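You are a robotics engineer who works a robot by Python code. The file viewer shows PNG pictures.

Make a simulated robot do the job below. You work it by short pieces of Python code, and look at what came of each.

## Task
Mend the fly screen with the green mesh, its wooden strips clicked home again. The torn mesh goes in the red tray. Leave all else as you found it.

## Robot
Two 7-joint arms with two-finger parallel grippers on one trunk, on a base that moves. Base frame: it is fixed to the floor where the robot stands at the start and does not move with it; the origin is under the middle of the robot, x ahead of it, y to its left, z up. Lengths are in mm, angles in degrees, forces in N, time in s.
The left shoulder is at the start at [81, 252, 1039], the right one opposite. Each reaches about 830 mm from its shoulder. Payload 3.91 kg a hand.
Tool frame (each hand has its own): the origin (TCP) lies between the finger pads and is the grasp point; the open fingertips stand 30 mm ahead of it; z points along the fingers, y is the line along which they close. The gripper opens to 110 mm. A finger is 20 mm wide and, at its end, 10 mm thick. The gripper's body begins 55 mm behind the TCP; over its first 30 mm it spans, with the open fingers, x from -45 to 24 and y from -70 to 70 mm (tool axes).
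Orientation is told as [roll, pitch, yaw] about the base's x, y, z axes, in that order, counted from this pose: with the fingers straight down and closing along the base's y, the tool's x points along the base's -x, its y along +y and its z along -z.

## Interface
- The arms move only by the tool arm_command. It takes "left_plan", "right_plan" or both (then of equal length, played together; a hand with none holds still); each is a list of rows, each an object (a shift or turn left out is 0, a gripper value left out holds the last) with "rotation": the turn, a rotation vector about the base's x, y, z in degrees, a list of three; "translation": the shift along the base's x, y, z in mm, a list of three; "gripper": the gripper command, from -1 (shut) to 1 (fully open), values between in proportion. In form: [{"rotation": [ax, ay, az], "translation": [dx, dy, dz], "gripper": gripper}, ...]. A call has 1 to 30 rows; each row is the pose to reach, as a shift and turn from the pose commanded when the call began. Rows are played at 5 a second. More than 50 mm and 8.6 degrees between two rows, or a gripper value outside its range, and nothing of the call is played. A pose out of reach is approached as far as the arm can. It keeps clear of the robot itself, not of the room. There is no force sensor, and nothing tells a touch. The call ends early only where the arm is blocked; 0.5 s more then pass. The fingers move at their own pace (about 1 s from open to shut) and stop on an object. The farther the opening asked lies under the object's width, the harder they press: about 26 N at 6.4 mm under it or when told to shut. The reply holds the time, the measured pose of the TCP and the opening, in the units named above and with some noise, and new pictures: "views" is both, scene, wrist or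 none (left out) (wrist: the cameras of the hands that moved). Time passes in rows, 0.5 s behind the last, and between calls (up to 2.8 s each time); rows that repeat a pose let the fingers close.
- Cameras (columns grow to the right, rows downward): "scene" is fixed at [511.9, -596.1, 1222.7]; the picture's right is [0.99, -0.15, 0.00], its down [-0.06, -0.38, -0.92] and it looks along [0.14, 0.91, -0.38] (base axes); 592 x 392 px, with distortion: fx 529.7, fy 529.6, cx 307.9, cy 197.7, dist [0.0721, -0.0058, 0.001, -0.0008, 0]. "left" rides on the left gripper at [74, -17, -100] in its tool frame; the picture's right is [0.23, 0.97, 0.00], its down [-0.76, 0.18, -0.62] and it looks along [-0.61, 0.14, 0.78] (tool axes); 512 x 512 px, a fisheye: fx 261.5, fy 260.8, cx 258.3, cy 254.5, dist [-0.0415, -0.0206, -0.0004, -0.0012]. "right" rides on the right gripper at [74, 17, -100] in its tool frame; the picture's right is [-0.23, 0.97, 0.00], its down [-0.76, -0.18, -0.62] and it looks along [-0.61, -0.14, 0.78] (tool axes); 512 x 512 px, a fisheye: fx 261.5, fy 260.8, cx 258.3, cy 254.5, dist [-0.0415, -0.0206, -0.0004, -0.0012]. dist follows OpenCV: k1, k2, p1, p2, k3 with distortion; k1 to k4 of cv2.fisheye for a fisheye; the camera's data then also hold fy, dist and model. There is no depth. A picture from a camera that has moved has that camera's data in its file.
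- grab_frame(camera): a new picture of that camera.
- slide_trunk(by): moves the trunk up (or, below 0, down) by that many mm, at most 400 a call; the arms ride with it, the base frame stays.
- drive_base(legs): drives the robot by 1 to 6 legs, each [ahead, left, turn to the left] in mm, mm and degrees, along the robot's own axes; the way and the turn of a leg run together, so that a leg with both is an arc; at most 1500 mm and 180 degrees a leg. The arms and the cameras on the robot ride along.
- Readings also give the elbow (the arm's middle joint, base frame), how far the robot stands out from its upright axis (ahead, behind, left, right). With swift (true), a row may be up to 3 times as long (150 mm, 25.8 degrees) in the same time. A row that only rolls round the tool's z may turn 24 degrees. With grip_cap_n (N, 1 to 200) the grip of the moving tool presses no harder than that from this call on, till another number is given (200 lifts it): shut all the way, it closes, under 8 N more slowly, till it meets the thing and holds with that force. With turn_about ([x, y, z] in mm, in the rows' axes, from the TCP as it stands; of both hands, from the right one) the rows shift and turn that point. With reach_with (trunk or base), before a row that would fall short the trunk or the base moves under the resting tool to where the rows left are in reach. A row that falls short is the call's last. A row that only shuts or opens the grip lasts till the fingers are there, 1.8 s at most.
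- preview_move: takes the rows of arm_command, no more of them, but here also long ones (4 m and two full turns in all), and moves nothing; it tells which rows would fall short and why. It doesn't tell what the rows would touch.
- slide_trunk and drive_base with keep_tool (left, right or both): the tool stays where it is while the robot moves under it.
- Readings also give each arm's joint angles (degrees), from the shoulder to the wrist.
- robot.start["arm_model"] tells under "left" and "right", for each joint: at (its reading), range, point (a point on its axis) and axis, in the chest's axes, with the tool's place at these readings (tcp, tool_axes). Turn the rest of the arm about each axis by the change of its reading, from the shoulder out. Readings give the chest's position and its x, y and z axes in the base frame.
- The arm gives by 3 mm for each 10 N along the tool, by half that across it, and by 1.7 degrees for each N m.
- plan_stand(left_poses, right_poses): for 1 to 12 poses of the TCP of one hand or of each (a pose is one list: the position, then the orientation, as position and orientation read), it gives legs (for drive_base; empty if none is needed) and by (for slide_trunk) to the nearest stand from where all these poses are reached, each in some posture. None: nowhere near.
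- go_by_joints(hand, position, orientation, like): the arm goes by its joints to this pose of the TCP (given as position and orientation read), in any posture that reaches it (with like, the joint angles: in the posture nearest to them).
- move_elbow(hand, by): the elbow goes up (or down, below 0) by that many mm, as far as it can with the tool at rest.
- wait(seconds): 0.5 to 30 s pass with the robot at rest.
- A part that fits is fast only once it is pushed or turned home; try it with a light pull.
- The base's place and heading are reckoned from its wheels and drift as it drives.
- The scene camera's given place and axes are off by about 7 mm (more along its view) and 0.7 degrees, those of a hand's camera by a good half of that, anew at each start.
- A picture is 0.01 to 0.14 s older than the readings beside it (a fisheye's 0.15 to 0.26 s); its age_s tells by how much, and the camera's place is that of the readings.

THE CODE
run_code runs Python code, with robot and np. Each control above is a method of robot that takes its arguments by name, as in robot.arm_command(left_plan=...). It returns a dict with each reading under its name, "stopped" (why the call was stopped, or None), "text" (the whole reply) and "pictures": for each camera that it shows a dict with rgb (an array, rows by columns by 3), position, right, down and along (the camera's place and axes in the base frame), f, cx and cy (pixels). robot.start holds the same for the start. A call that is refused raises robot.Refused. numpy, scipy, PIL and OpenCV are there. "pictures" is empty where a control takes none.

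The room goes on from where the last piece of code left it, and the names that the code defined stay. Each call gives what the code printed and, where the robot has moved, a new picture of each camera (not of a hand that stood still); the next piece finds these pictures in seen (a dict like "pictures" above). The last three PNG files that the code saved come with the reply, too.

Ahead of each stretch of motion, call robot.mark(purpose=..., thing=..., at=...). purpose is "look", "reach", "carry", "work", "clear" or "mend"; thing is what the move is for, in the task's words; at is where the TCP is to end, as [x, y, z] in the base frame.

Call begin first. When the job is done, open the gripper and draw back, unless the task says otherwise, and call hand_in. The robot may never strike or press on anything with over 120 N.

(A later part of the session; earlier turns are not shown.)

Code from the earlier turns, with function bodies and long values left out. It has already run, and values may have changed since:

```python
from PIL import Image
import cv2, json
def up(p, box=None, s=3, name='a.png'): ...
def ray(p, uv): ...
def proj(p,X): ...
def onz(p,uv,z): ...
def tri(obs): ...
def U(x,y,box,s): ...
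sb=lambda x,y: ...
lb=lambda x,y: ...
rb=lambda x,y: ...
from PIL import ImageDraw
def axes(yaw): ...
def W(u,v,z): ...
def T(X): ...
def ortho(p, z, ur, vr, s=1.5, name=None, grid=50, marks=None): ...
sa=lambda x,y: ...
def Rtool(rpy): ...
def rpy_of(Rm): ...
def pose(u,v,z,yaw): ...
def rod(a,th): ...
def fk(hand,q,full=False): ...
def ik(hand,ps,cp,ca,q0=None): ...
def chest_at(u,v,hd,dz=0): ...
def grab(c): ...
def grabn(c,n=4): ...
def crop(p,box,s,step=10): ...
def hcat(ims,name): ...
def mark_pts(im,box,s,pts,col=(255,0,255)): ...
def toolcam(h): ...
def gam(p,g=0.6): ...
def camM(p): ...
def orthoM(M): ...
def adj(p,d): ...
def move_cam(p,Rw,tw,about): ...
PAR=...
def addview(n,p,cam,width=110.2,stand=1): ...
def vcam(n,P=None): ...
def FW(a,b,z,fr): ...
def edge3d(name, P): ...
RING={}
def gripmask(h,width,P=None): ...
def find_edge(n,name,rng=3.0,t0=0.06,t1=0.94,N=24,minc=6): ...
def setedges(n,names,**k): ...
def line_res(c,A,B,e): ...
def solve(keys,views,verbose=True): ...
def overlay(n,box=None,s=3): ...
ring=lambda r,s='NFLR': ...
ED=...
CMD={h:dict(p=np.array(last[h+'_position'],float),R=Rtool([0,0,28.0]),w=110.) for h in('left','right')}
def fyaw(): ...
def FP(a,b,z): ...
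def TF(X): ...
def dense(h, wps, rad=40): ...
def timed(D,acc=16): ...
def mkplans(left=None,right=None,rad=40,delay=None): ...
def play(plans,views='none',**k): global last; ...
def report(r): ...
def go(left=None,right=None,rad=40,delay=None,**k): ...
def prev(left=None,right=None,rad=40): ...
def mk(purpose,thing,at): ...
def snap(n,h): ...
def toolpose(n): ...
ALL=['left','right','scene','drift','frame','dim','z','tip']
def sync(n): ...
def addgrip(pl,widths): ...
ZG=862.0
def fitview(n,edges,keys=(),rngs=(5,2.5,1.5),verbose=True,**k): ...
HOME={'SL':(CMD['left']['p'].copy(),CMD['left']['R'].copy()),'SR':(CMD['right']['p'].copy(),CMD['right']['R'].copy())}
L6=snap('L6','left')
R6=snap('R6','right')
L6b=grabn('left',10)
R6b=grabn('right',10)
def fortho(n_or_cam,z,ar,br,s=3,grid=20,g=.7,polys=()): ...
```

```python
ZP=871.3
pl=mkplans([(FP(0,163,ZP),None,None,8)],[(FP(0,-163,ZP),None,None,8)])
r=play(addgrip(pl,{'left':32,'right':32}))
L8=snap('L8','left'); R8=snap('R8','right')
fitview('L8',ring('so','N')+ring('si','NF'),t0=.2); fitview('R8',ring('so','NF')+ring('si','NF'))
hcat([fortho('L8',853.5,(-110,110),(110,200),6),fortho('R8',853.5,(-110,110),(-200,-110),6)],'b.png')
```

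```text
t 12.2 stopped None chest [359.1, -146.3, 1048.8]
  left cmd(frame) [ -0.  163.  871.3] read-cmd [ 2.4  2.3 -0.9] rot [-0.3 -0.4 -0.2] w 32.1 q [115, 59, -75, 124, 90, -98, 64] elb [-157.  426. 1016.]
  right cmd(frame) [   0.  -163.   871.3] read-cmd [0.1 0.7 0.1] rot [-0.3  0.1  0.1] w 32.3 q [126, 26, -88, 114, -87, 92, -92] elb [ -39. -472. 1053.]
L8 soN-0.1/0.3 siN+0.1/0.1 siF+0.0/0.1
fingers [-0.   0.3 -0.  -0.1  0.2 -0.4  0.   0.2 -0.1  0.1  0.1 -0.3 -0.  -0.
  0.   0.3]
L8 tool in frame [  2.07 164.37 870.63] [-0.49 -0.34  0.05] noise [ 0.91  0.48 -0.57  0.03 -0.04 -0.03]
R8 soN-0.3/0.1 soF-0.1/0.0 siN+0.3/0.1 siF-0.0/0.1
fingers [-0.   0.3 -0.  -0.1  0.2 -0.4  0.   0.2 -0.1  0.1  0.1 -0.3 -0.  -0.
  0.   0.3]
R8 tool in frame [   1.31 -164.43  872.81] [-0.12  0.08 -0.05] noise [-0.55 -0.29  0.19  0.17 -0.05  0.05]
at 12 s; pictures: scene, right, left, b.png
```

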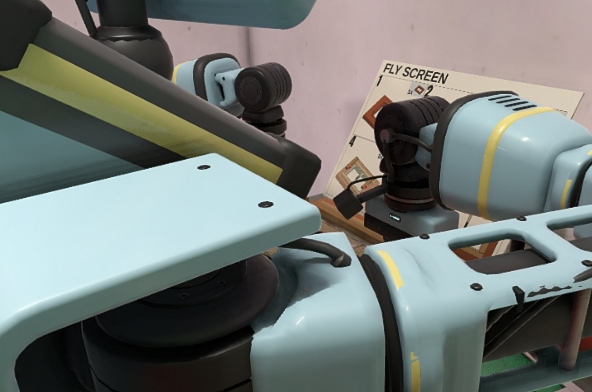

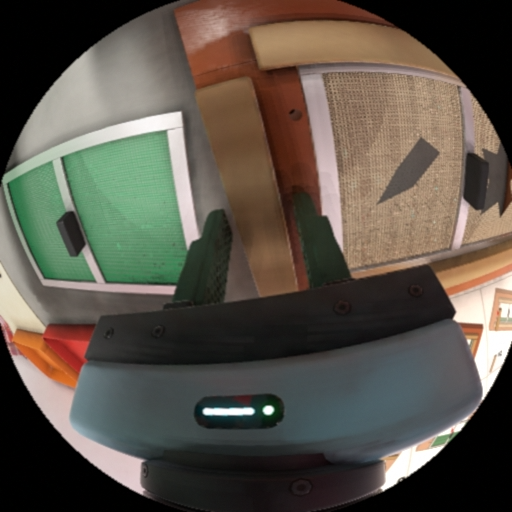

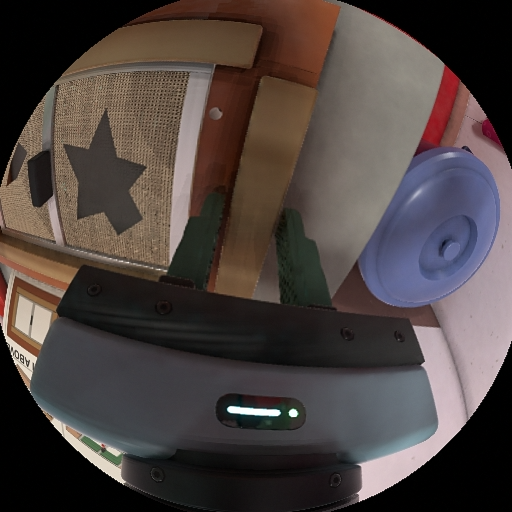

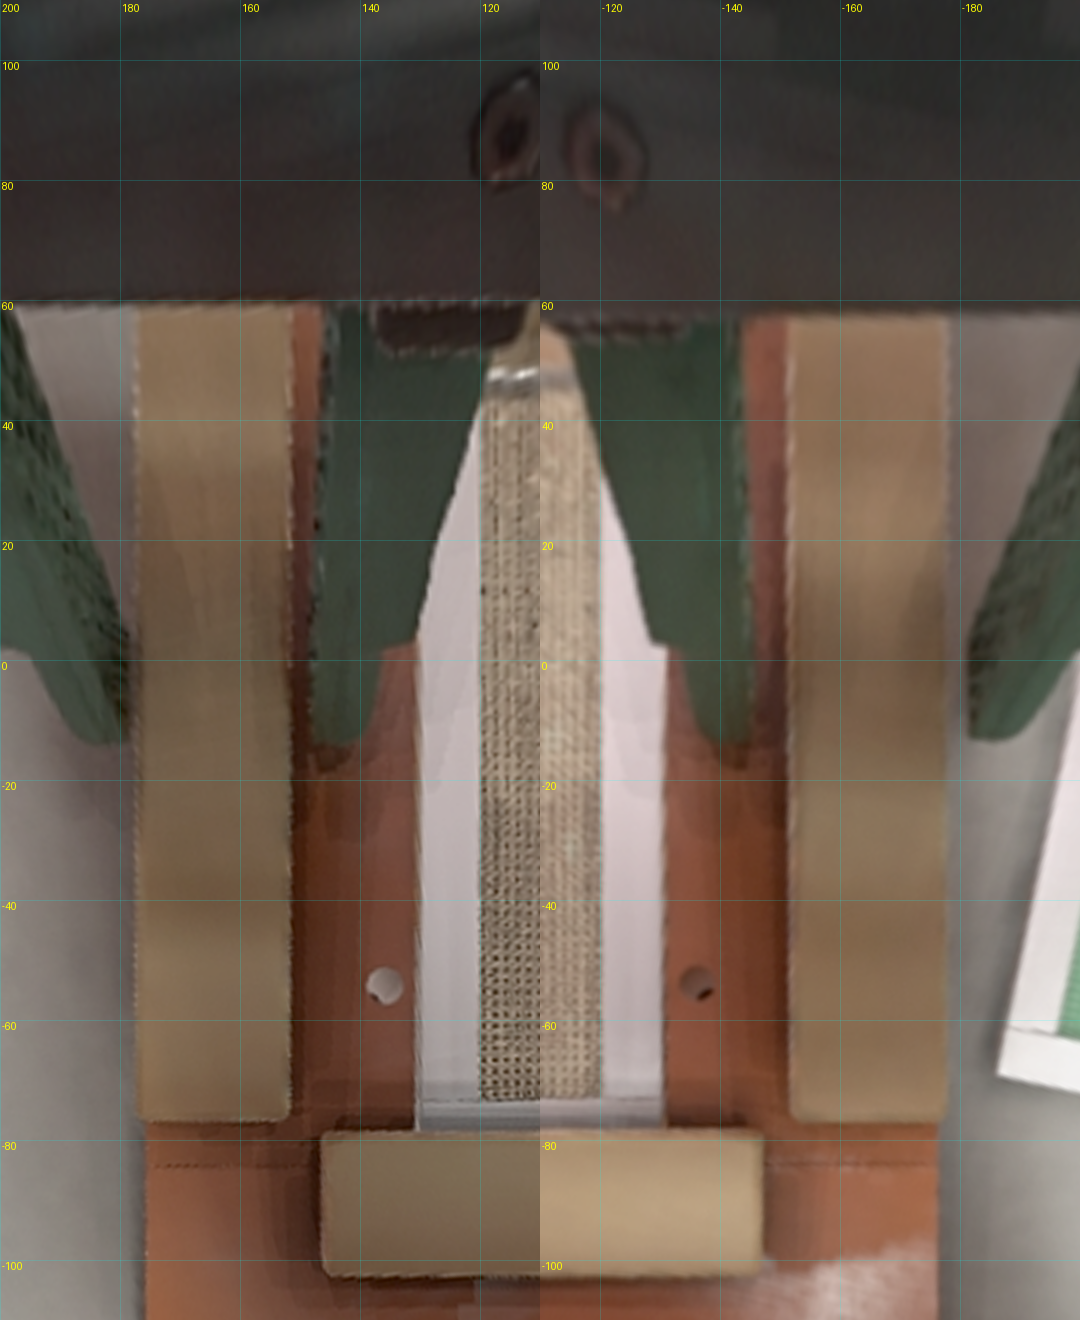

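```python
PARK={'SL':(CMD['left']['p'].copy(),CMD['left']['R'].copy()),'SR':(CMD['right']['p'].copy(),CMD['right']['R'].copy())}
wl=[(FP(0,163,915),None,46,20),(FP(92,20,925),fyaw()-85,50),(FP(92,0,893),fyaw()-90,50)]
wr=[(FP(0,-163,915),None,46,20),(FP(-92,-20,925),fyaw()-85,50),(FP(-92,0,893),fyaw()-90,50)]
prev(wl+[(FP(92,0,862),None,42)],wr+[(FP(-92,0,862),None,42),(FP(-123,0,872),None,42)],rad=18)
pl=mkplans(wl,wr,18)
for a,b in zip(pl['left_plan'],pl['right_plan']):
    print(TF(CMD['left']['p']+a['translation']).round(),round(a['rotation'][2]),TF(CMD['right']['p']+b['translation']).round(),round(b['rotation'][2]))
```

```text
rows 17
every row is in reach
[ -0. 163. 882.] 0 [   0. -163.  882.] 0
[  0. 163. 902.] 0 [  -0. -163.  902.] 0
[  6. 154. 915.] -5 [  -6. -154.  915.] -5
[ 13. 142. 916.] -12 [ -13. -142.  916.] -12
[ 21. 130. 917.] -20 [ -21. -130.  917.] -20
[ 29. 118. 918.] -27 [ -29. -118.  918.] -27
[ 37. 106. 919.] -34 [ -37. -106.  919.] -34
[ 45.  93. 920.] -41 [-45. -93. 920.] -41
[ 53.  81. 921.] -49 [-53. -81. 921.] -49
[ 61.  69. 922.] -56 [-61. -69. 922.] -56
[ 68.  57. 922.] -63 [-68. -57. 922.] -63
[ 76.  44. 923.] -71 [-76. -44. 923.] -71
[ 84.  32. 924.] -78 [-84. -32. 924.] -78
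[ 91.  18. 919.] -85 [-91. -18. 919.] -85
[ 92.   5. 902.] -89 [-92.  -5. 902.] -89
[ 92.   0. 893.] -90 [-92.   0. 893.] -90
at 12 s; pictures: scene
```

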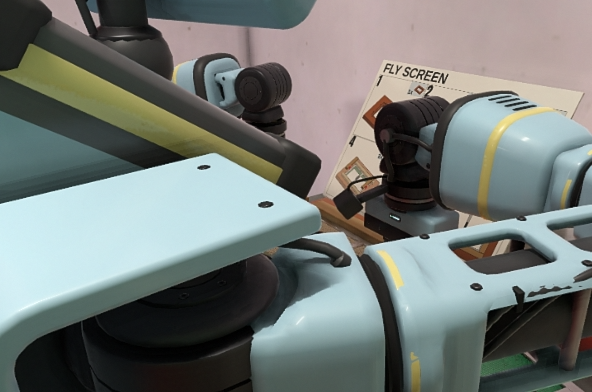

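```python
wl=[(FP(0,163,915),None,44,20),(FP(72,98,925),fyaw()-43,48),(FP(92,15,920),fyaw()-86,50),(FP(92,0,893),fyaw()-90,50)]
wr=[(FP(0,-163,915),None,44,20),(FP(-72,-98,925),fyaw()-43,48),(FP(-92,-15,920),fyaw()-86,50),(FP(-92,0,893),fyaw()-90,50)]
mk('reach','long wooden strips',FP(-92,0,ZG))
r=go(wl,wr,rad=20)
L9=snap('L9','left'); R9=snap('R9','right')
```

```text
t 15.9 stopped None chest [358.3, -148.0, 1051.2]
  left cmd(frame) [ 92.   0. 893.] read-cmd [2.  1.7 1. ] rot [-0.2  0.4 -0.1] w 49.7 q [121, 26, -80, 96, 89, -100, -20] elb [ -38.  272. 1035.]
  right cmd(frame) [-92.   0. 893.] read-cmd [ 0.5 -0.1  1.4] rot [0.1 0.3 0.4] w 49.8 q [136, -3, -92, 106, -79, 84, 17] elb [ -28. -300. 1109.]
at 16 s; pictures: scene, right, left
```

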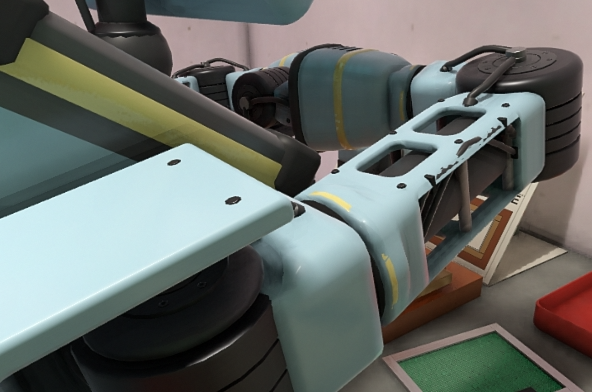

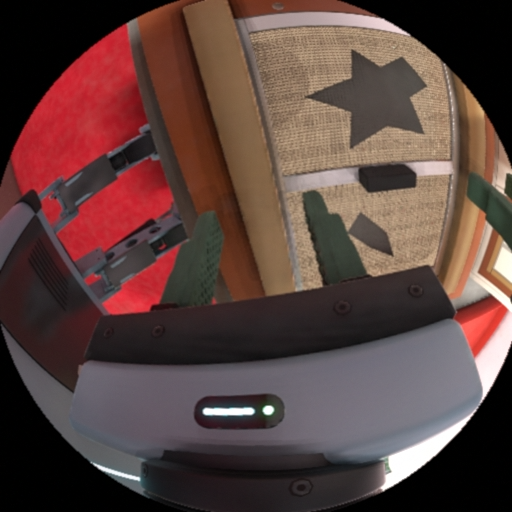

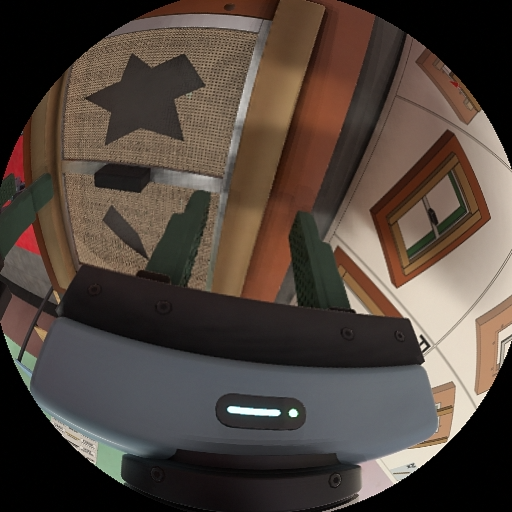

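```python
PAR['torn']=PAR['frame'].copy(); PAR['mdim']=np.array([85,125,12,6,829.7])
RING['mo']=lambda P:(P['mdim'][0],P['mdim'][1],P['mdim'][4])
RING['mi']=lambda P:(P['mdim'][0]-P['mdim'][2],P['mdim'][1]-P['mdim'][2],P['mdim'][4])
RING['mb']=lambda P:(P['mdim'][0]-P['mdim'][2],P['mdim'][3],P['mdim'][4])
hcat([fortho('R9',829.7,(-150,150),(-120,170),3),fortho('L9',829.7,(-150,150),(-120,170),3)],'a.png')
hcat([fortho('R9',844.1,(-150,150),(-120,170),3),fortho('L9',844.1,(-150,150),(-120,170),3)],'b.png')
```

```text
at 16 s; pictures: a.png, b.png
```

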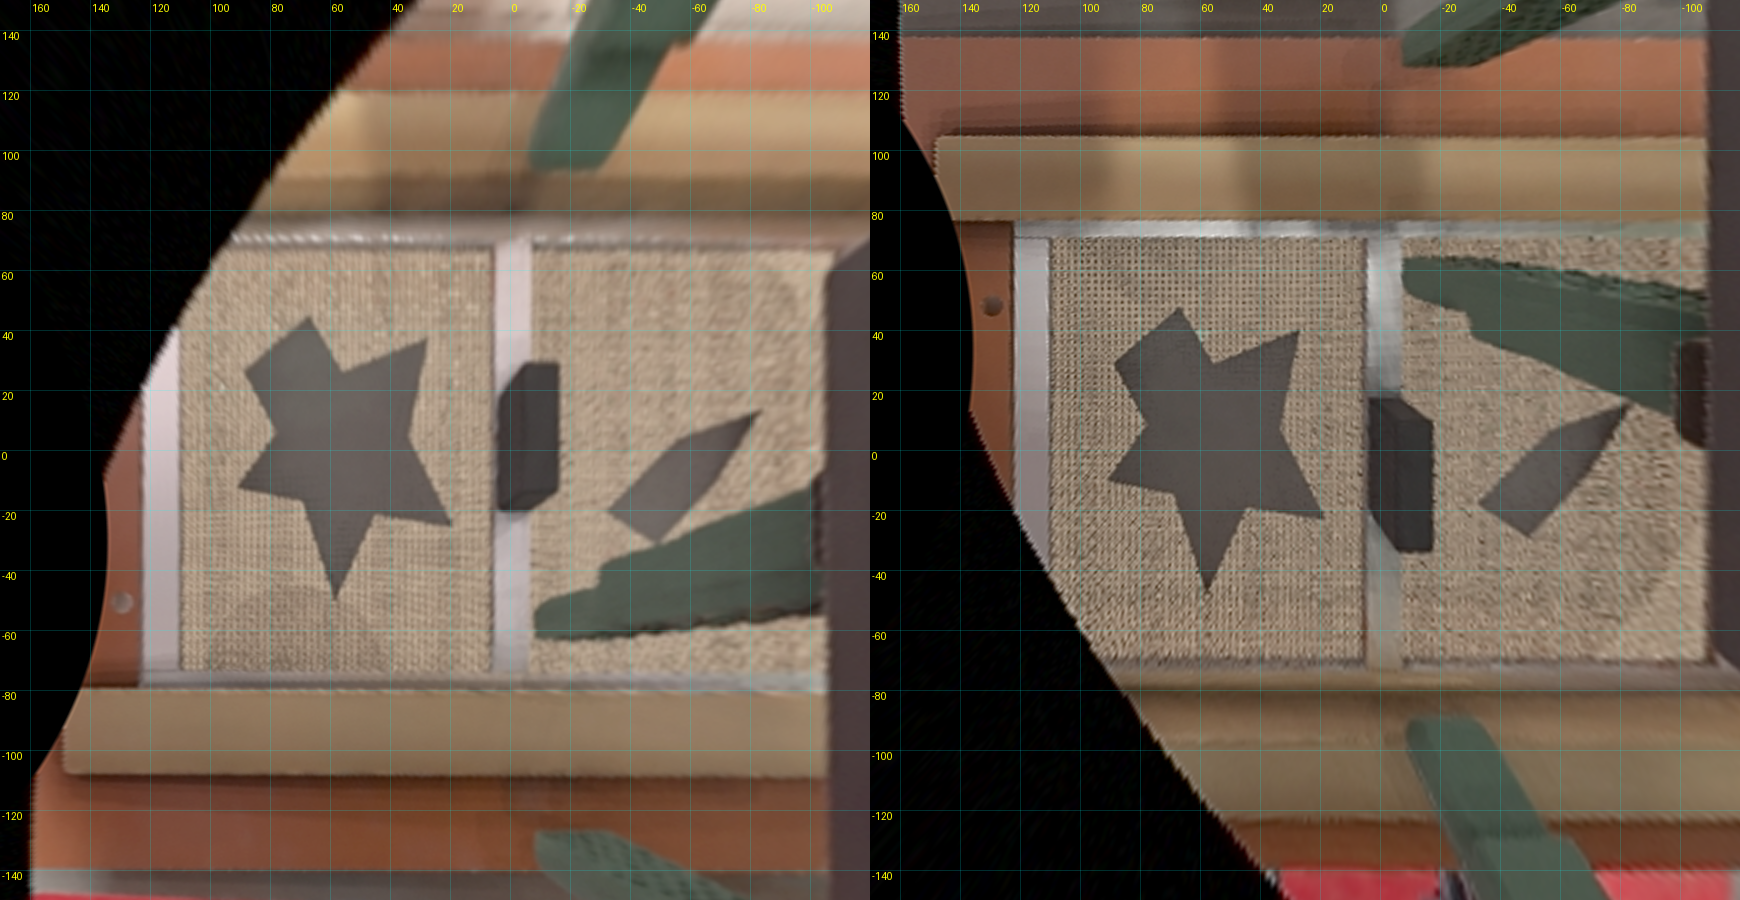

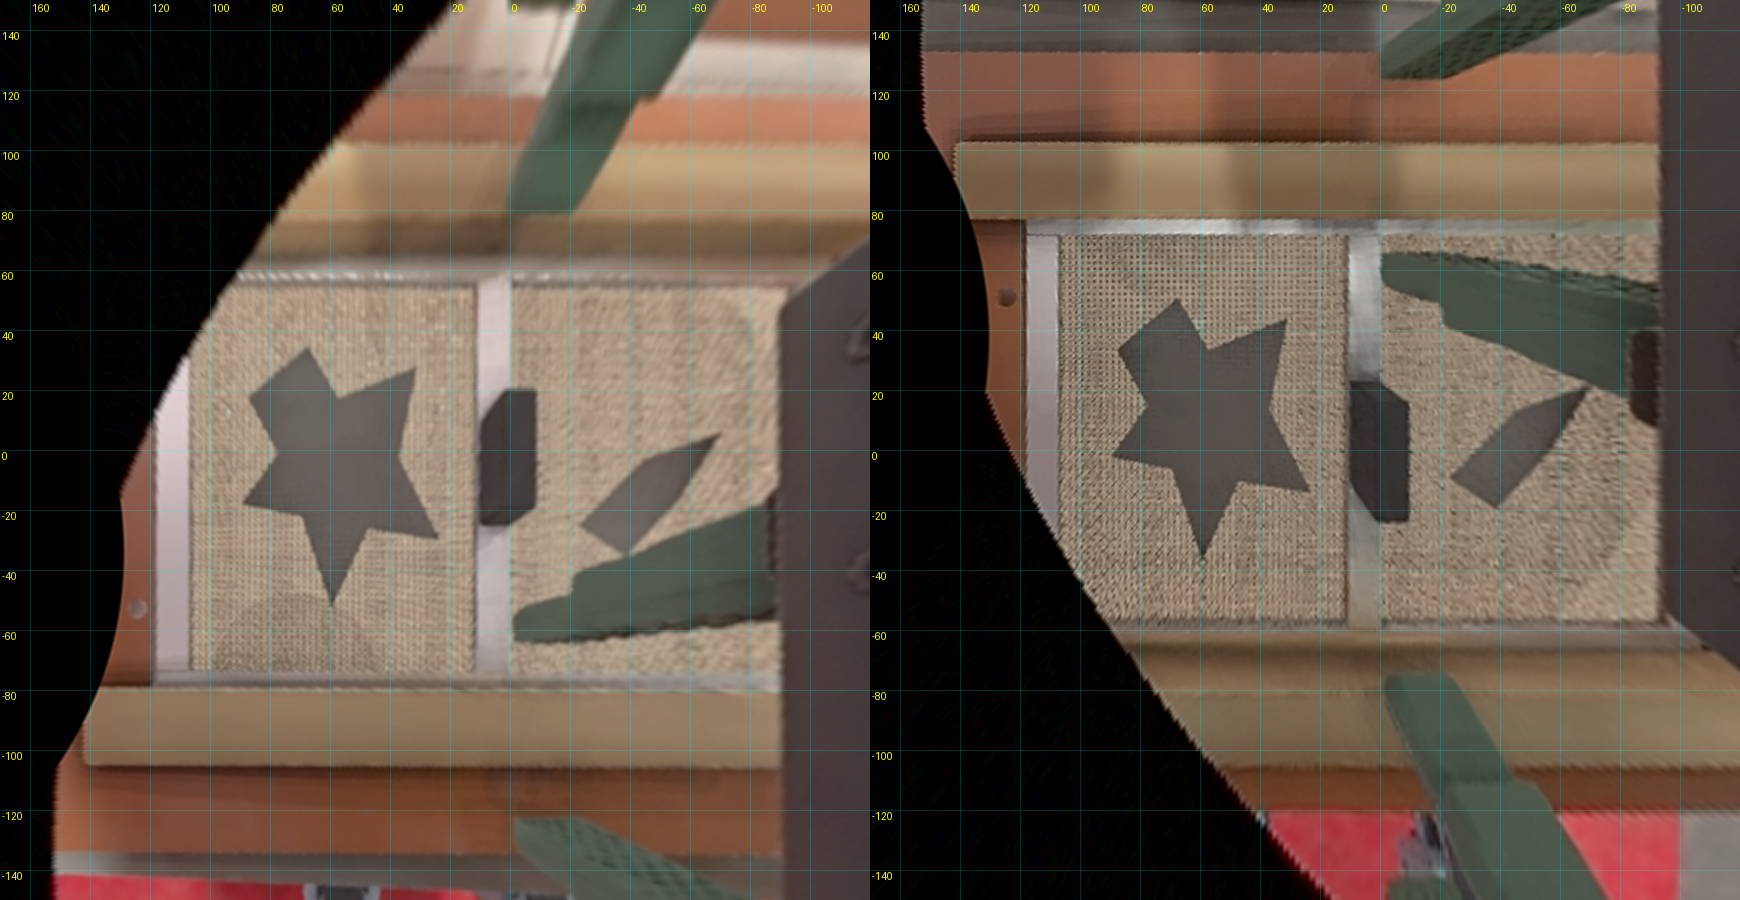

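```python
mring=lambda r,s,k='torn':[(r,x,k) for x in s]
ED['L9']=ring('ft','F')+ring('so','NF')+ring('si','F')+mring('mi','LF')+mring('mo','L')+mring('mb','R')
ED['R9']=ring('ft','N')+ring('so','NF')+ring('si','NF')+mring('mi','LN')+mring('mo','L')+mring('mb','R')
ED['L6']=ring('so','N')+ring('si','NF')+mring('mi','LN')+mring('mo','L')+mring('mb','R')
ED['R6']=ring('ft','R')+ring('so','NF')+ring('si','NF')+mring('mi','RN')+mring('mo','R')+mring('mb','L')
ED['L2']=ring('ft','L')+ring('so','NFL')+ring('si','NFLR')+mring('mi','LN')+mring('mb','R')
ED['R2']=ring('ft','RF')+ring('so','NFR')+ring('si','NFLR')+mring('mi','RN')+mring('mb','L')
use=['S0','L0','R0','L1','R1','L2','R2','L3','R3','L6','R6','L9','R9']
for n in('L9','R9'):
    for rg in(6,3): setedges(n,ED[n],rng=rg,minc=3); solve([],[n],False)
for rg in(2.5,1.5):
    for n in use: setedges(n,ED[n],rng=rg,minc=3)
    solve(ALL+['torn','mdim'],use,rg==1.5)
for n in use[3:]:
    p,Rm=toolpose(n); print(n,TF(p),rpy_of(Rm)-[0,0,fyaw()],PAR['n_'+n])
overlay('R9',(100,0,512,320),3).save('a.png'); overlay('L9',(0,0,420,320),3).save('b.png')
```

```text
S0 ftN+0.1/0.0 ftF-0.1/0.4 ftR-0.1/0.1 fbN-0.1/0.0 fbR+0.1/0.1 soN+0.2/0.1 soF+0.0/0.1 soL-0.0/0.1 soR-0.1/0.1 siN-0.3/0.1 siF+0.1/0.0 siL+0.1/0.2 siR+0.1/0.2
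L0 ftN+0.2/0.1 ftL-0.1/0.1 fbL+0.1/0.2 soN+0.2/0.1 soL+0.4/0.1 siN-0.7/0.3 siL-0.4/0.1 siR+0.1/0.1
R0 ftN-0.0/0.1 ftL-0.1/0.1 fbN+0.2/0.0 soN-0.1/0.0 soL+0.1/0.1 siL-0.1/0.1
L1 ftF+0.1/0.2 ftL-0.0/0.4 soF-0.2/0.2 soL+0.2/0.3 siF+0.2/0.2 siL-0.5/0.4
R1 ftN-0.6/0.2 ftF+0.3/0.6 ftL+0.1/0.1 ftR-0.1/0.2 soN-0.3/0.3 soF-0.0/0.1 soL+0.2/0.2 soR+0.3/0.4 siN+1.3/0.4 siF+0.2/0.0 siL-0.2/0.3 siR-0.3/0.3
L2 ftL-0.1/0.2 soN-0.1/0.1 soF-0.3/0.4 soL+0.1/0.2 siN-0.1/0.4 siF+0.4/0.1 siL-0.0/0.3 siR-0.3/0.4 miL+0.1/0.4 miN+0.3/0.3 mbR-0.1/0.4
R2 ftR-0.0/0.2 soN-0.0/0.2 soF-0.1/0.0 soR+0.1/0.2 siN+0.1/0.1 siF-0.0/0.0 siL-0.6/0.3 siR+0.1/0.5 miR-0.1/0.4 miN-0.1/0.3 mbL+0.1/0.3
L3 ftL+0.1/0.2 soN-0.3/0.2 soL+0.3/0.2 siN+0.2/0.1 siL-0.3/0.5
R3 ftR-0.0/0.1 soN+0.0/0.2 soR+0.1/0.3 siN+0.1/0.1 siR-0.1/0.1
L6 soN+0.0/0.2 siN+0.3/0.1 siF+0.0/0.1 miL-0.0/0.2 miN-0.2/0.1 moL-0.1/0.3 mbR+0.2/0.4
R6 ftR+0.2/0.2 soN-0.0/0.1 soF-0.1/0.0 siN+0.5/0.2 siF+0.0/0.1 miR-0.1/0.1 miN-0.2/0.4 moR+0.1/0.4 mbL-0.2/0.3
L9 ftF-0.1/0.1 soN+0.1/0.2 soF-0.1/0.3 siF+0.1/0.2 miL-0.1/0.1 miF-0.0/0.5 moL+0.1/0.1 mbR+0.1/0.5
R9 ftN+0.0/0.2 soN-0.3/0.1 soF-0.2/0.7 siN+0.1/0.4 siF+0.2/0.6 miL+0.0/0.1 miN+0.2/0.6 moL+0.1/0.1 mbR-0.1/0.4
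fingers [ 0.   0.4  0.  -0.   0.  -0.5 -0.1  0.1 -0.   0.   0.1 -0.3 -0.   0.2
 -0.1  0.5]
left [ 4.8   1.24 -1.33 -0.15 -0.03 -0.47] +- [0.29 0.51 0.59 0.11 0.09 0.07]
right [-1.31  1.45 -0.14  0.08 -0.01 -0.22] +- [0.28 0.49 0.58 0.1  0.08 0.07]
scene [ 5.46  3.56  1.47 -0.03 -0.24  0.44] +- [2.14 1.75 1.88 0.1  0.15 0.09]
drift [-5.75  6.36  0.83] +- [0.83 0.85 0.12]
frame [ 137.7  -171.31    0.67] +- [0.29 0.26 0.07]
dim [139.84 179.98 104.73 145.03  25.99] +- [0.27 0.28 0.2  0.23 0.07]
z [798.59 829.76 844.15] +- [0.87 0.8  0.79]
tip [ 9.54 30.13] +- [0.1  0.65]
torn [ 137.49 -171.71    0.71] +- [0.3  0.26 0.08]
mdim [ 84.84 124.67  11.89   7.37 826.95] +- [0.2  0.22 0.12 0.92 1.43]
L1 [ 40.   248.92 979.44] [-0.24 -0.11  0.31] [ 0.58 -1.07  0.96 -0.08 -0.03 -0.06]
R1 [ -77.43 -194.48 1054.06] [-0.09 -0.1  -0.21] [ 1.29 -0.21 -0.69 -0.06 -0.03 -0.06]
L2 [ -3.51 131.19 892.13] [ 0.23 -0.04  0.31] [ 0.07 -0.12 -1.   -0.02 -0.09  0.04]
R2 [  -1.08 -131.73  892.96] [-0.02 -0.06 -0.17] [-1.5  -0.82  0.18 -0.12  0.05  0.05]
L3 [  0.94 131.68 862.27] [-0.25 -0.12 -0.07] [-0.2   1.51  0.09  0.06 -0.02 -0.13]
R3 [  -0.22 -132.38  861.83] [-0.2   0.   -0.09] [-0.22 -0.52 -0.52 -0.03  0.02  0.12]
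L6 [  2.08 163.83 880.11] [-0.09 -0.   -0.08] [ 0.94 -0.74 -0.76  0.05  0.04 -0.01]
R6 [   0.49 -162.68  880.58] [-0.12 -0.06 -0.22] [-1.92  0.68 -0.43  0.1   0.01  0.01]
L9 [ 94.93   1.01 894.75] [ -0.38  -0.09 -89.97] [ 0.89  1.26  1.04 -0.01 -0.03  0.11]
R9 [-89.94  -0.78 895.04] [ -0.17   0.11 -89.85] [ 0.1   0.01  0.83  0.01 -0.04  0.11]
at 16 s; pictures: a.png, b.png
```

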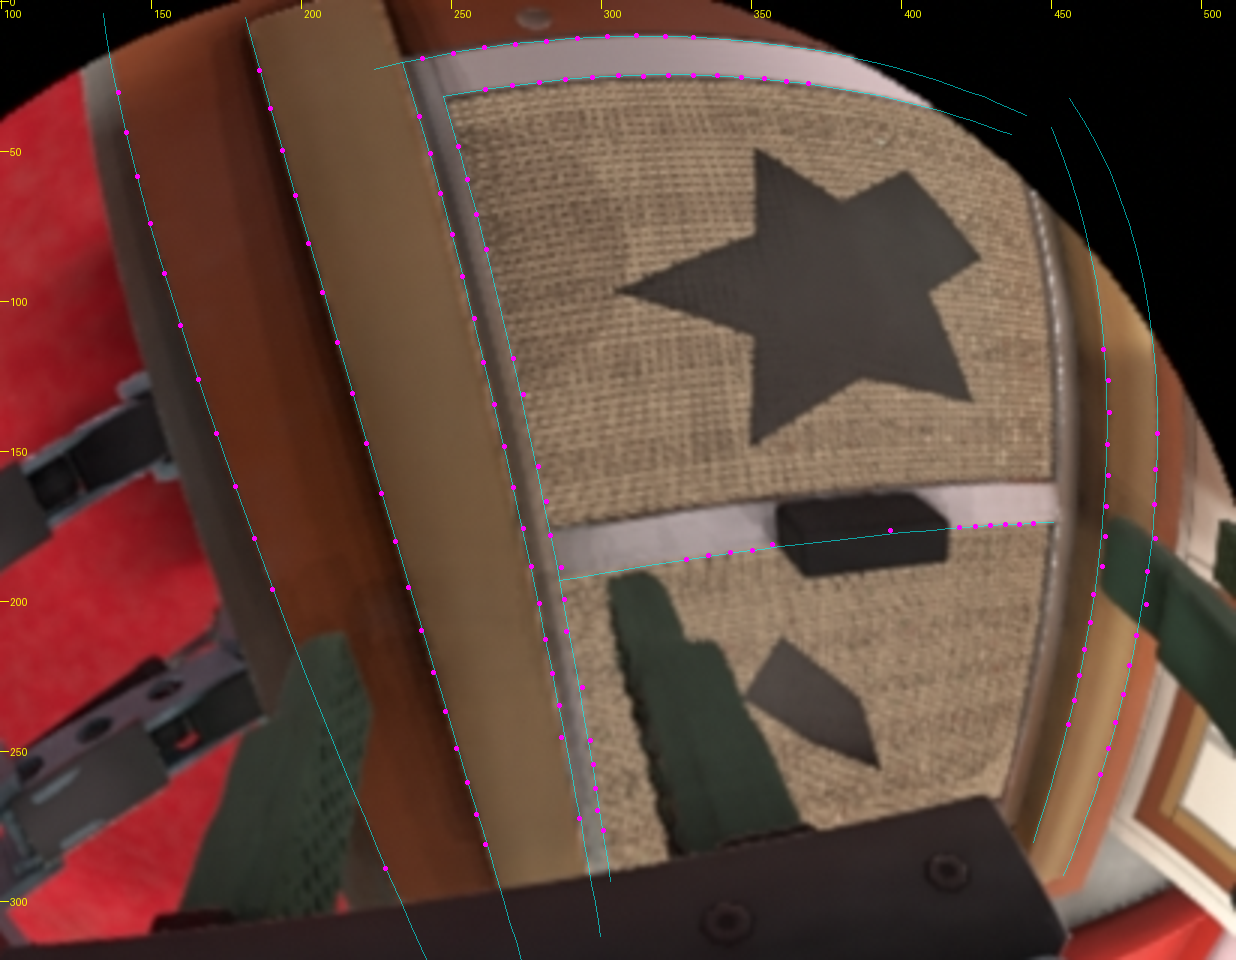

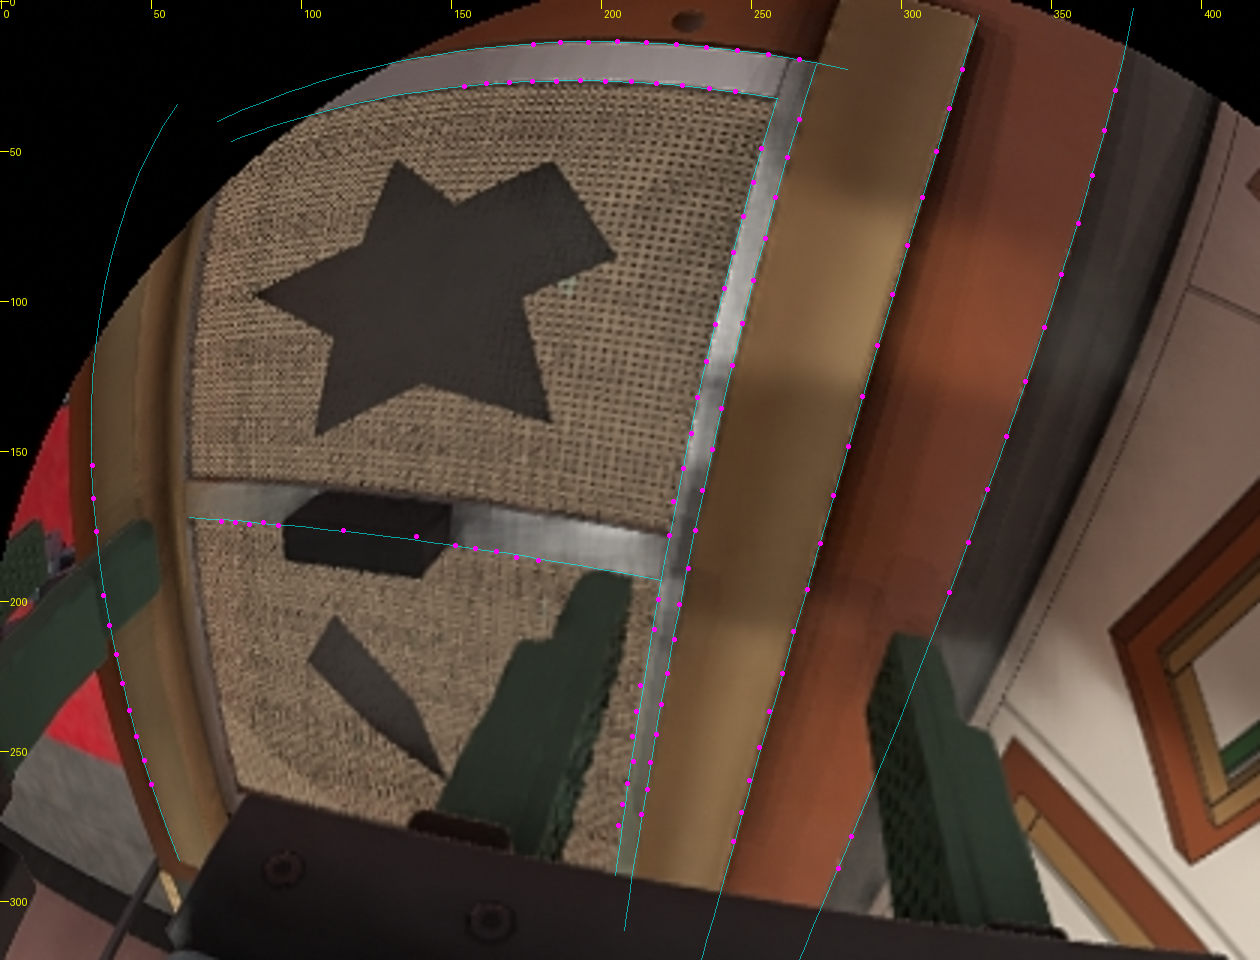

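```python
sync('L9'); sync('R9')
mk('reach','long wooden strips',FP(-91.8,0,ZG))
pl=mkplans([(FP(91.8,0,ZG),fyaw()-90,42,16)],[(FP(-91.8,0,ZG),fyaw()-90,42,16)])
r=play(addgrip(pl,{'left':0,'right':0}))
L10=snap('L10','left'); R10=snap('R10','right')
fitview('L10',ring('ft','F')+ring('so','F')+ring('si','F')+mring('mi','L')+mring('mo','L')+mring('mb','R'))
fitview('R10',ring('ft','N')+ring('so','N')+ring('si','N')+mring('mi','L')+mring('mo','L')+mring('mb','R'))
```

```text
t 17.6 stopped None chest [358.2, -148.1, 1050.7]
  left cmd(frame) [ 91.8  -0.  862. ] read-cmd [ 0.1 -1.7  0.4] rot [-0.  -0.  -0.3] w 25.4 q [120, 26, -83, 97, 87, -96, -20] elb [ -40.  278. 1022.]
  right cmd(frame) [-91.8  -0.  862. ] read-cmd [-1.3 -1.9  0.2] rot [ 0.  -0.1 -0.2] w 25.2 q [134, -3, -96, 106, -82, 81, 19] elb [ -20. -299. 1096.]
L10 ftF-0.2/0.3 soF-0.2/0.1 siF+0.3/0.2 miL-0.1/0.2 mbR+0.3/0.5
fingers [ 0.   0.4  0.  -0.   0.  -0.5 -0.1  0.1 -0.   0.   0.1 -0.3 -0.   0.2
 -0.1  0.5]
L10 tool in frame [ 91.22  -0.75 861.97] [  0.21   0.03 -90.19] noise [ 0.65  1.06  0.25  0.1  -0.15  0.05]
R10 ftN+0.3/0.1 soN-0.3/0.1 siN+0.1/0.2 miL-0.0/0.2 mbR+0.1/0.4
fingers [ 0.   0.4  0.  -0.   0.  -0.5 -0.1  0.1 -0.   0.   0.1 -0.3 -0.   0.2
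 -0.1  0.5]
R10 tool in frame [-91.64  -0.04 862.8 ] [ -0.04  -0.06 -90.29] noise [ 0.79  2.   -0.79  0.03  0.12  0.06]
at 18 s; pictures: scene, right, left
```

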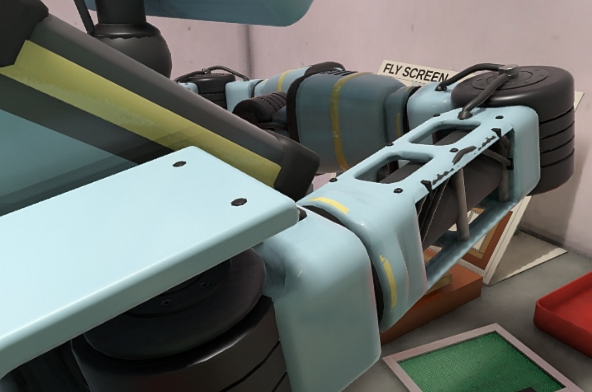

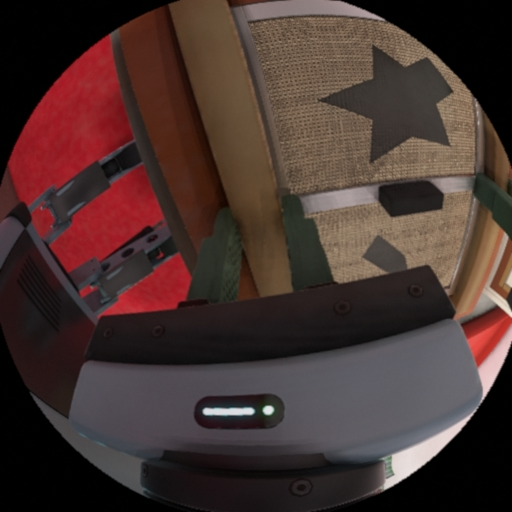

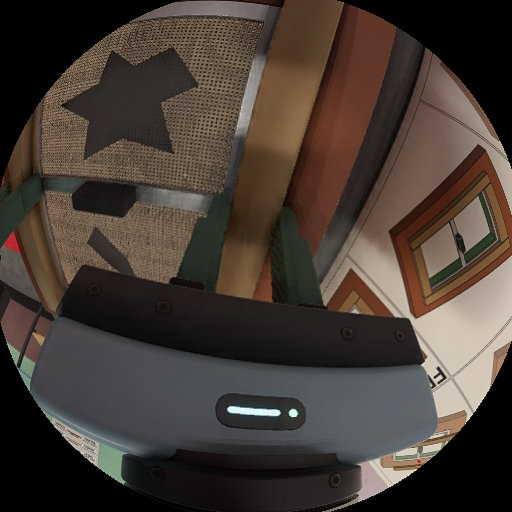

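```python
HOME['LF']=(CMD['left']['p'].copy(),CMD['left']['R'].copy()); HOME['LN']=(CMD['right']['p'].copy(),CMD['right']['R'].copy())
mk('work','near long wooden strip',FP(-91.8,0,ZG+14))
r=go(right=[(FP(-91.8,0,ZG+14),None,None,4)])
L11=snap('L11','left'); R11=snap('R11','right')
fitview('L11',ring('ft','F')+ring('so','F')+ring('si','F')+mring('mi','L')+mring('mo','L')+mring('mb','R'))
fitview('R11',ring('ft','N')+mring('mi','LN')+mring('mo','L')+mring('mb','R'))
hcat([crop(gam(R10,.7),(100,0,400,310),3,50),crop(gam(R11,.7),(100,0,400,310),3,50)],'a.png')
hcat([crop(gam(L10,.6),(0,90,100,320),6,50),crop(gam(L11,.6),(0,90,100,320),6,50)],'b.png')
```

```text
t 18.7 stopped None chest [358.2, -147.9, 1050.6]
  left cmd(frame) [ 91.8  -0.  862. ] read-cmd [ 0.1 -1.7  0.4] rot [-0.  -0.  -0.3] w 25.4 q [120, 26, -83, 97, 87, -96, -20] elb [ -40.  278. 1022.]
  right cmd(frame) [-91.8  -0.  876. ] read-cmd [-2.3 -0.8 -3.3] rot [ 0.1 -0.2 -0.1] w 25.2 q [134, -3, -94, 106, -81, 82, 19] elb [ -23. -300. 1099.]
L11 ftF-0.1/0.3 soF-0.2/0.3 siF+0.3/0.3 miL-0.1/0.2 mbR+0.3/0.6
fingers [ 0.   0.4  0.  -0.   0.  -0.5 -0.1  0.1 -0.   0.   0.1 -0.3 -0.   0.2
 -0.1  0.5]
L11 tool in frame [ 91.27  -0.77 861.98] [  0.13   0.02 -90.15] noise [ 0.67  1.06  0.28  0.06 -0.08  0.09]
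R11 ftN-0.0/0.1 miL+0.2/0.2 miN+0.0/0.3 moL-0.2/0.1 mbR+0.1/0.3
fingers [ 0.   0.4  0.  -0.   0.  -0.5 -0.1  0.1 -0.   0.   0.1 -0.3 -0.   0.2
 -0.1  0.5]
R11 tool in frame [-92.16  -0.25 872.09] [  0.1    0.05 -90.21] noise [-0.55  1.18 -1.72  0.03  0.04  0.06]
at 19 s; pictures: scene, right, a.png, b.png
```

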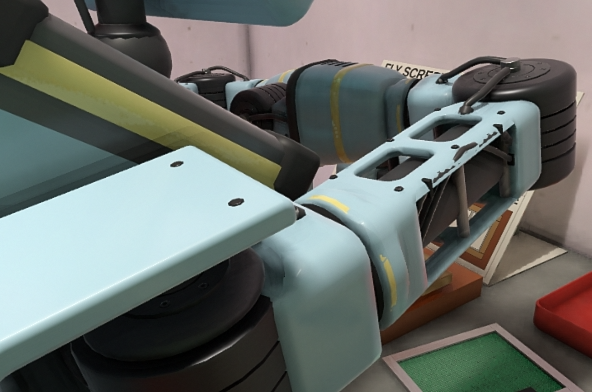

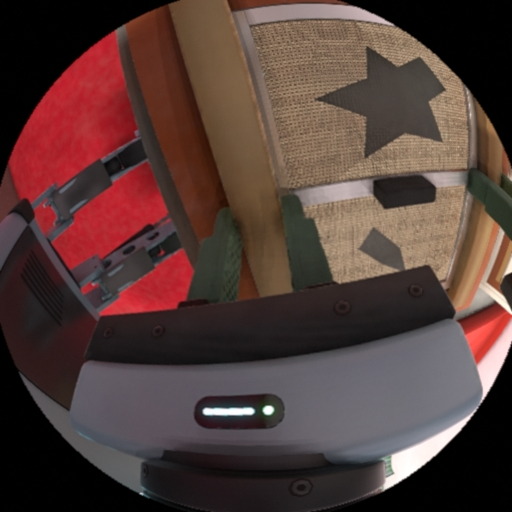

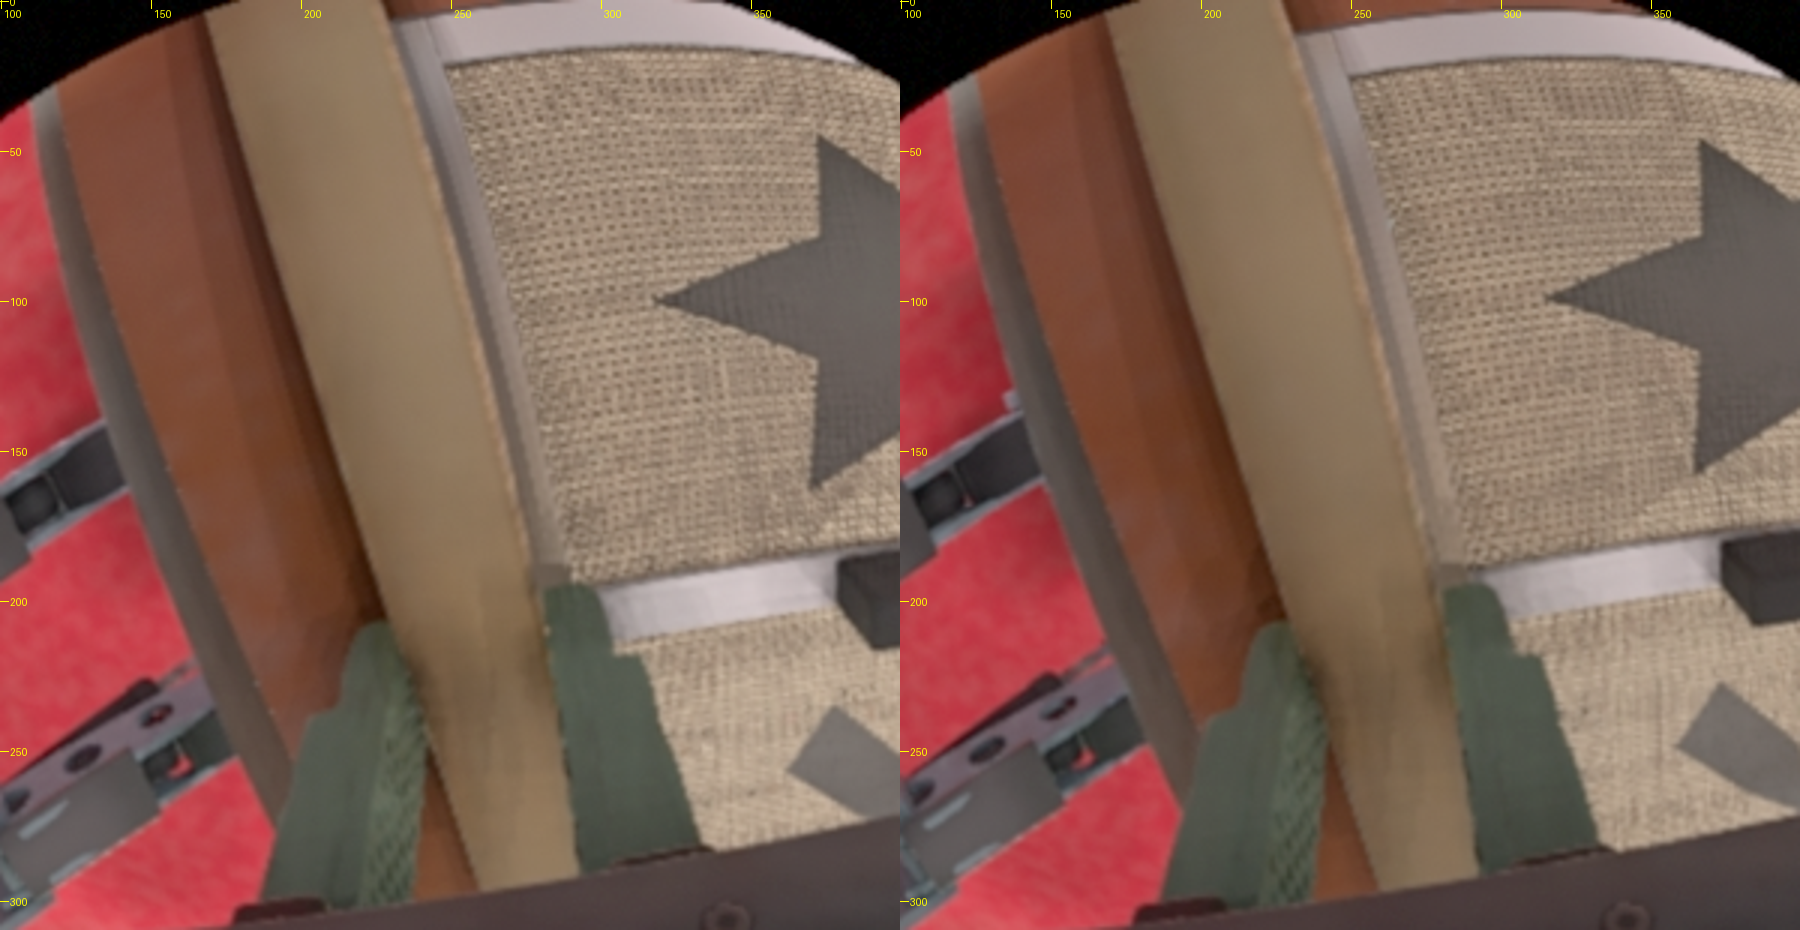

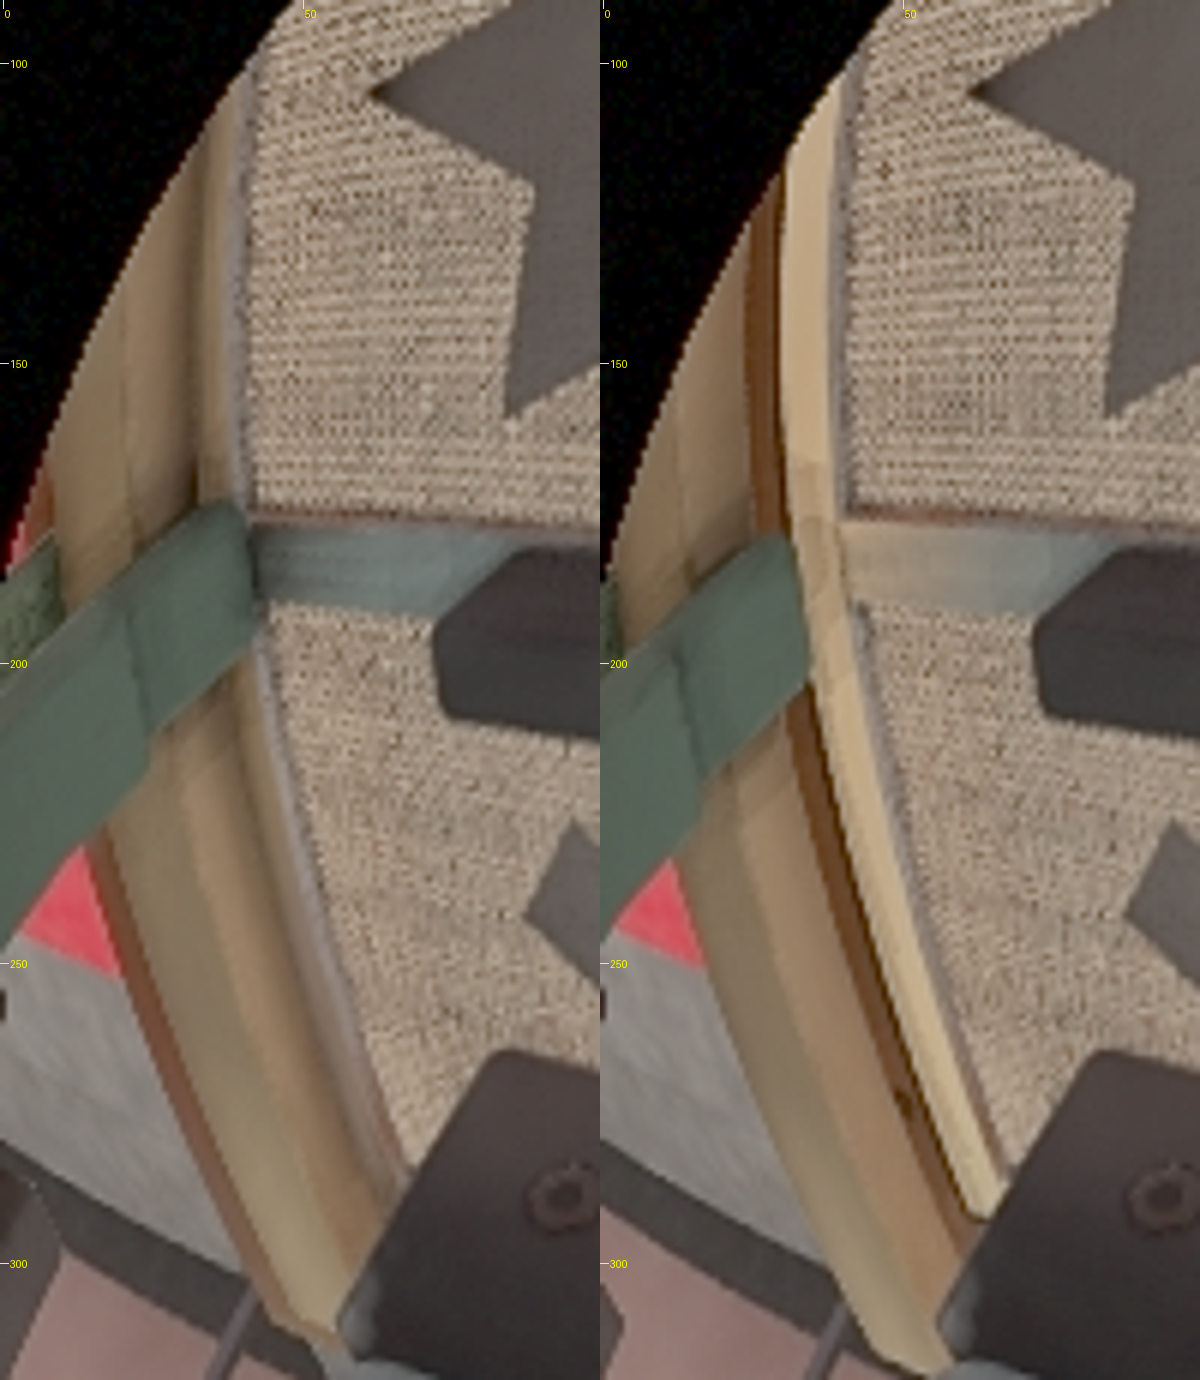

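```python
mk('work','far long wooden strip',FP(91.8,0,ZG+26))
r=go(left=[(FP(91.8,0,ZG+26),None,None,5)],right=[(FP(-91.8,0,ZG+26),None,None,4)])
L12=snap('L12','left'); R12=snap('R12','right')
fitview('L12',ring('ft','F')+mring('mi','LF')+mring('mo','LN')+mring('mb','R'))
fitview('R12',ring('ft','N')+mring('mi','LN')+mring('mo','LF')+mring('mb','R'))
hcat([crop(gam(L12,.6),(0,90,100,320),6,50),crop(gam(R12,.7),(412,90,512,320),6,50)],'b.png')
```

```text
t 20.4 stopped None chest [358.1, -147.9, 1050.5]
  left cmd(frame) [ 91.8  -0.  888. ] read-cmd [-0.  -1.1 -2.3] rot [-0.  -0.  -0.3] w 25.4 q [122, 26, -81, 97, 89, -98, -20] elb [ -41.  277. 1035.]
  right cmd(frame) [-91.8  -0.  888. ] read-cmd [ 0.3 -0.6 -2.5] rot [-0.1 -0.  -0.1] w 25.2 q [135, -3, -93, 106, -80, 83, 18] elb [ -24. -300. 1107.]
L12 ftF-0.3/0.2 miL-0.0/0.2 miF+0.3/0.2 moL+0.1/0.1 moN-0.3/0.1 mbR-0.4/0.6
fingers [ 0.   0.4  0.  -0.   0.  -0.5 -0.1  0.1 -0.   0.   0.1 -0.3 -0.   0.2
 -0.1  0.5]
L12 tool in frame [ 91.6    0.08 885.31] [  0.48   0.05 -90.14] noise [-0.04  1.18  0.35  0.22 -0.16  0.12]
R12 ftN-0.1/0.2 miL+0.1/0.1 miN-0.1/0.3 moL-0.0/0.1 moF+1.0/0.1 mbR-0.2/0.4
fingers [ 0.   0.4  0.  -0.   0.  -0.5 -0.1  0.1 -0.   0.   0.1 -0.3 -0.   0.2
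 -0.1  0.5]
R12 tool in frame [-91.65   0.67 885.9 ] [ -0.12  -0.06 -90.37] noise [ 0.47  0.54 -1.31  0.03  0.18 -0.08]
at 20 s; pictures: scene, right, left, b.png
```

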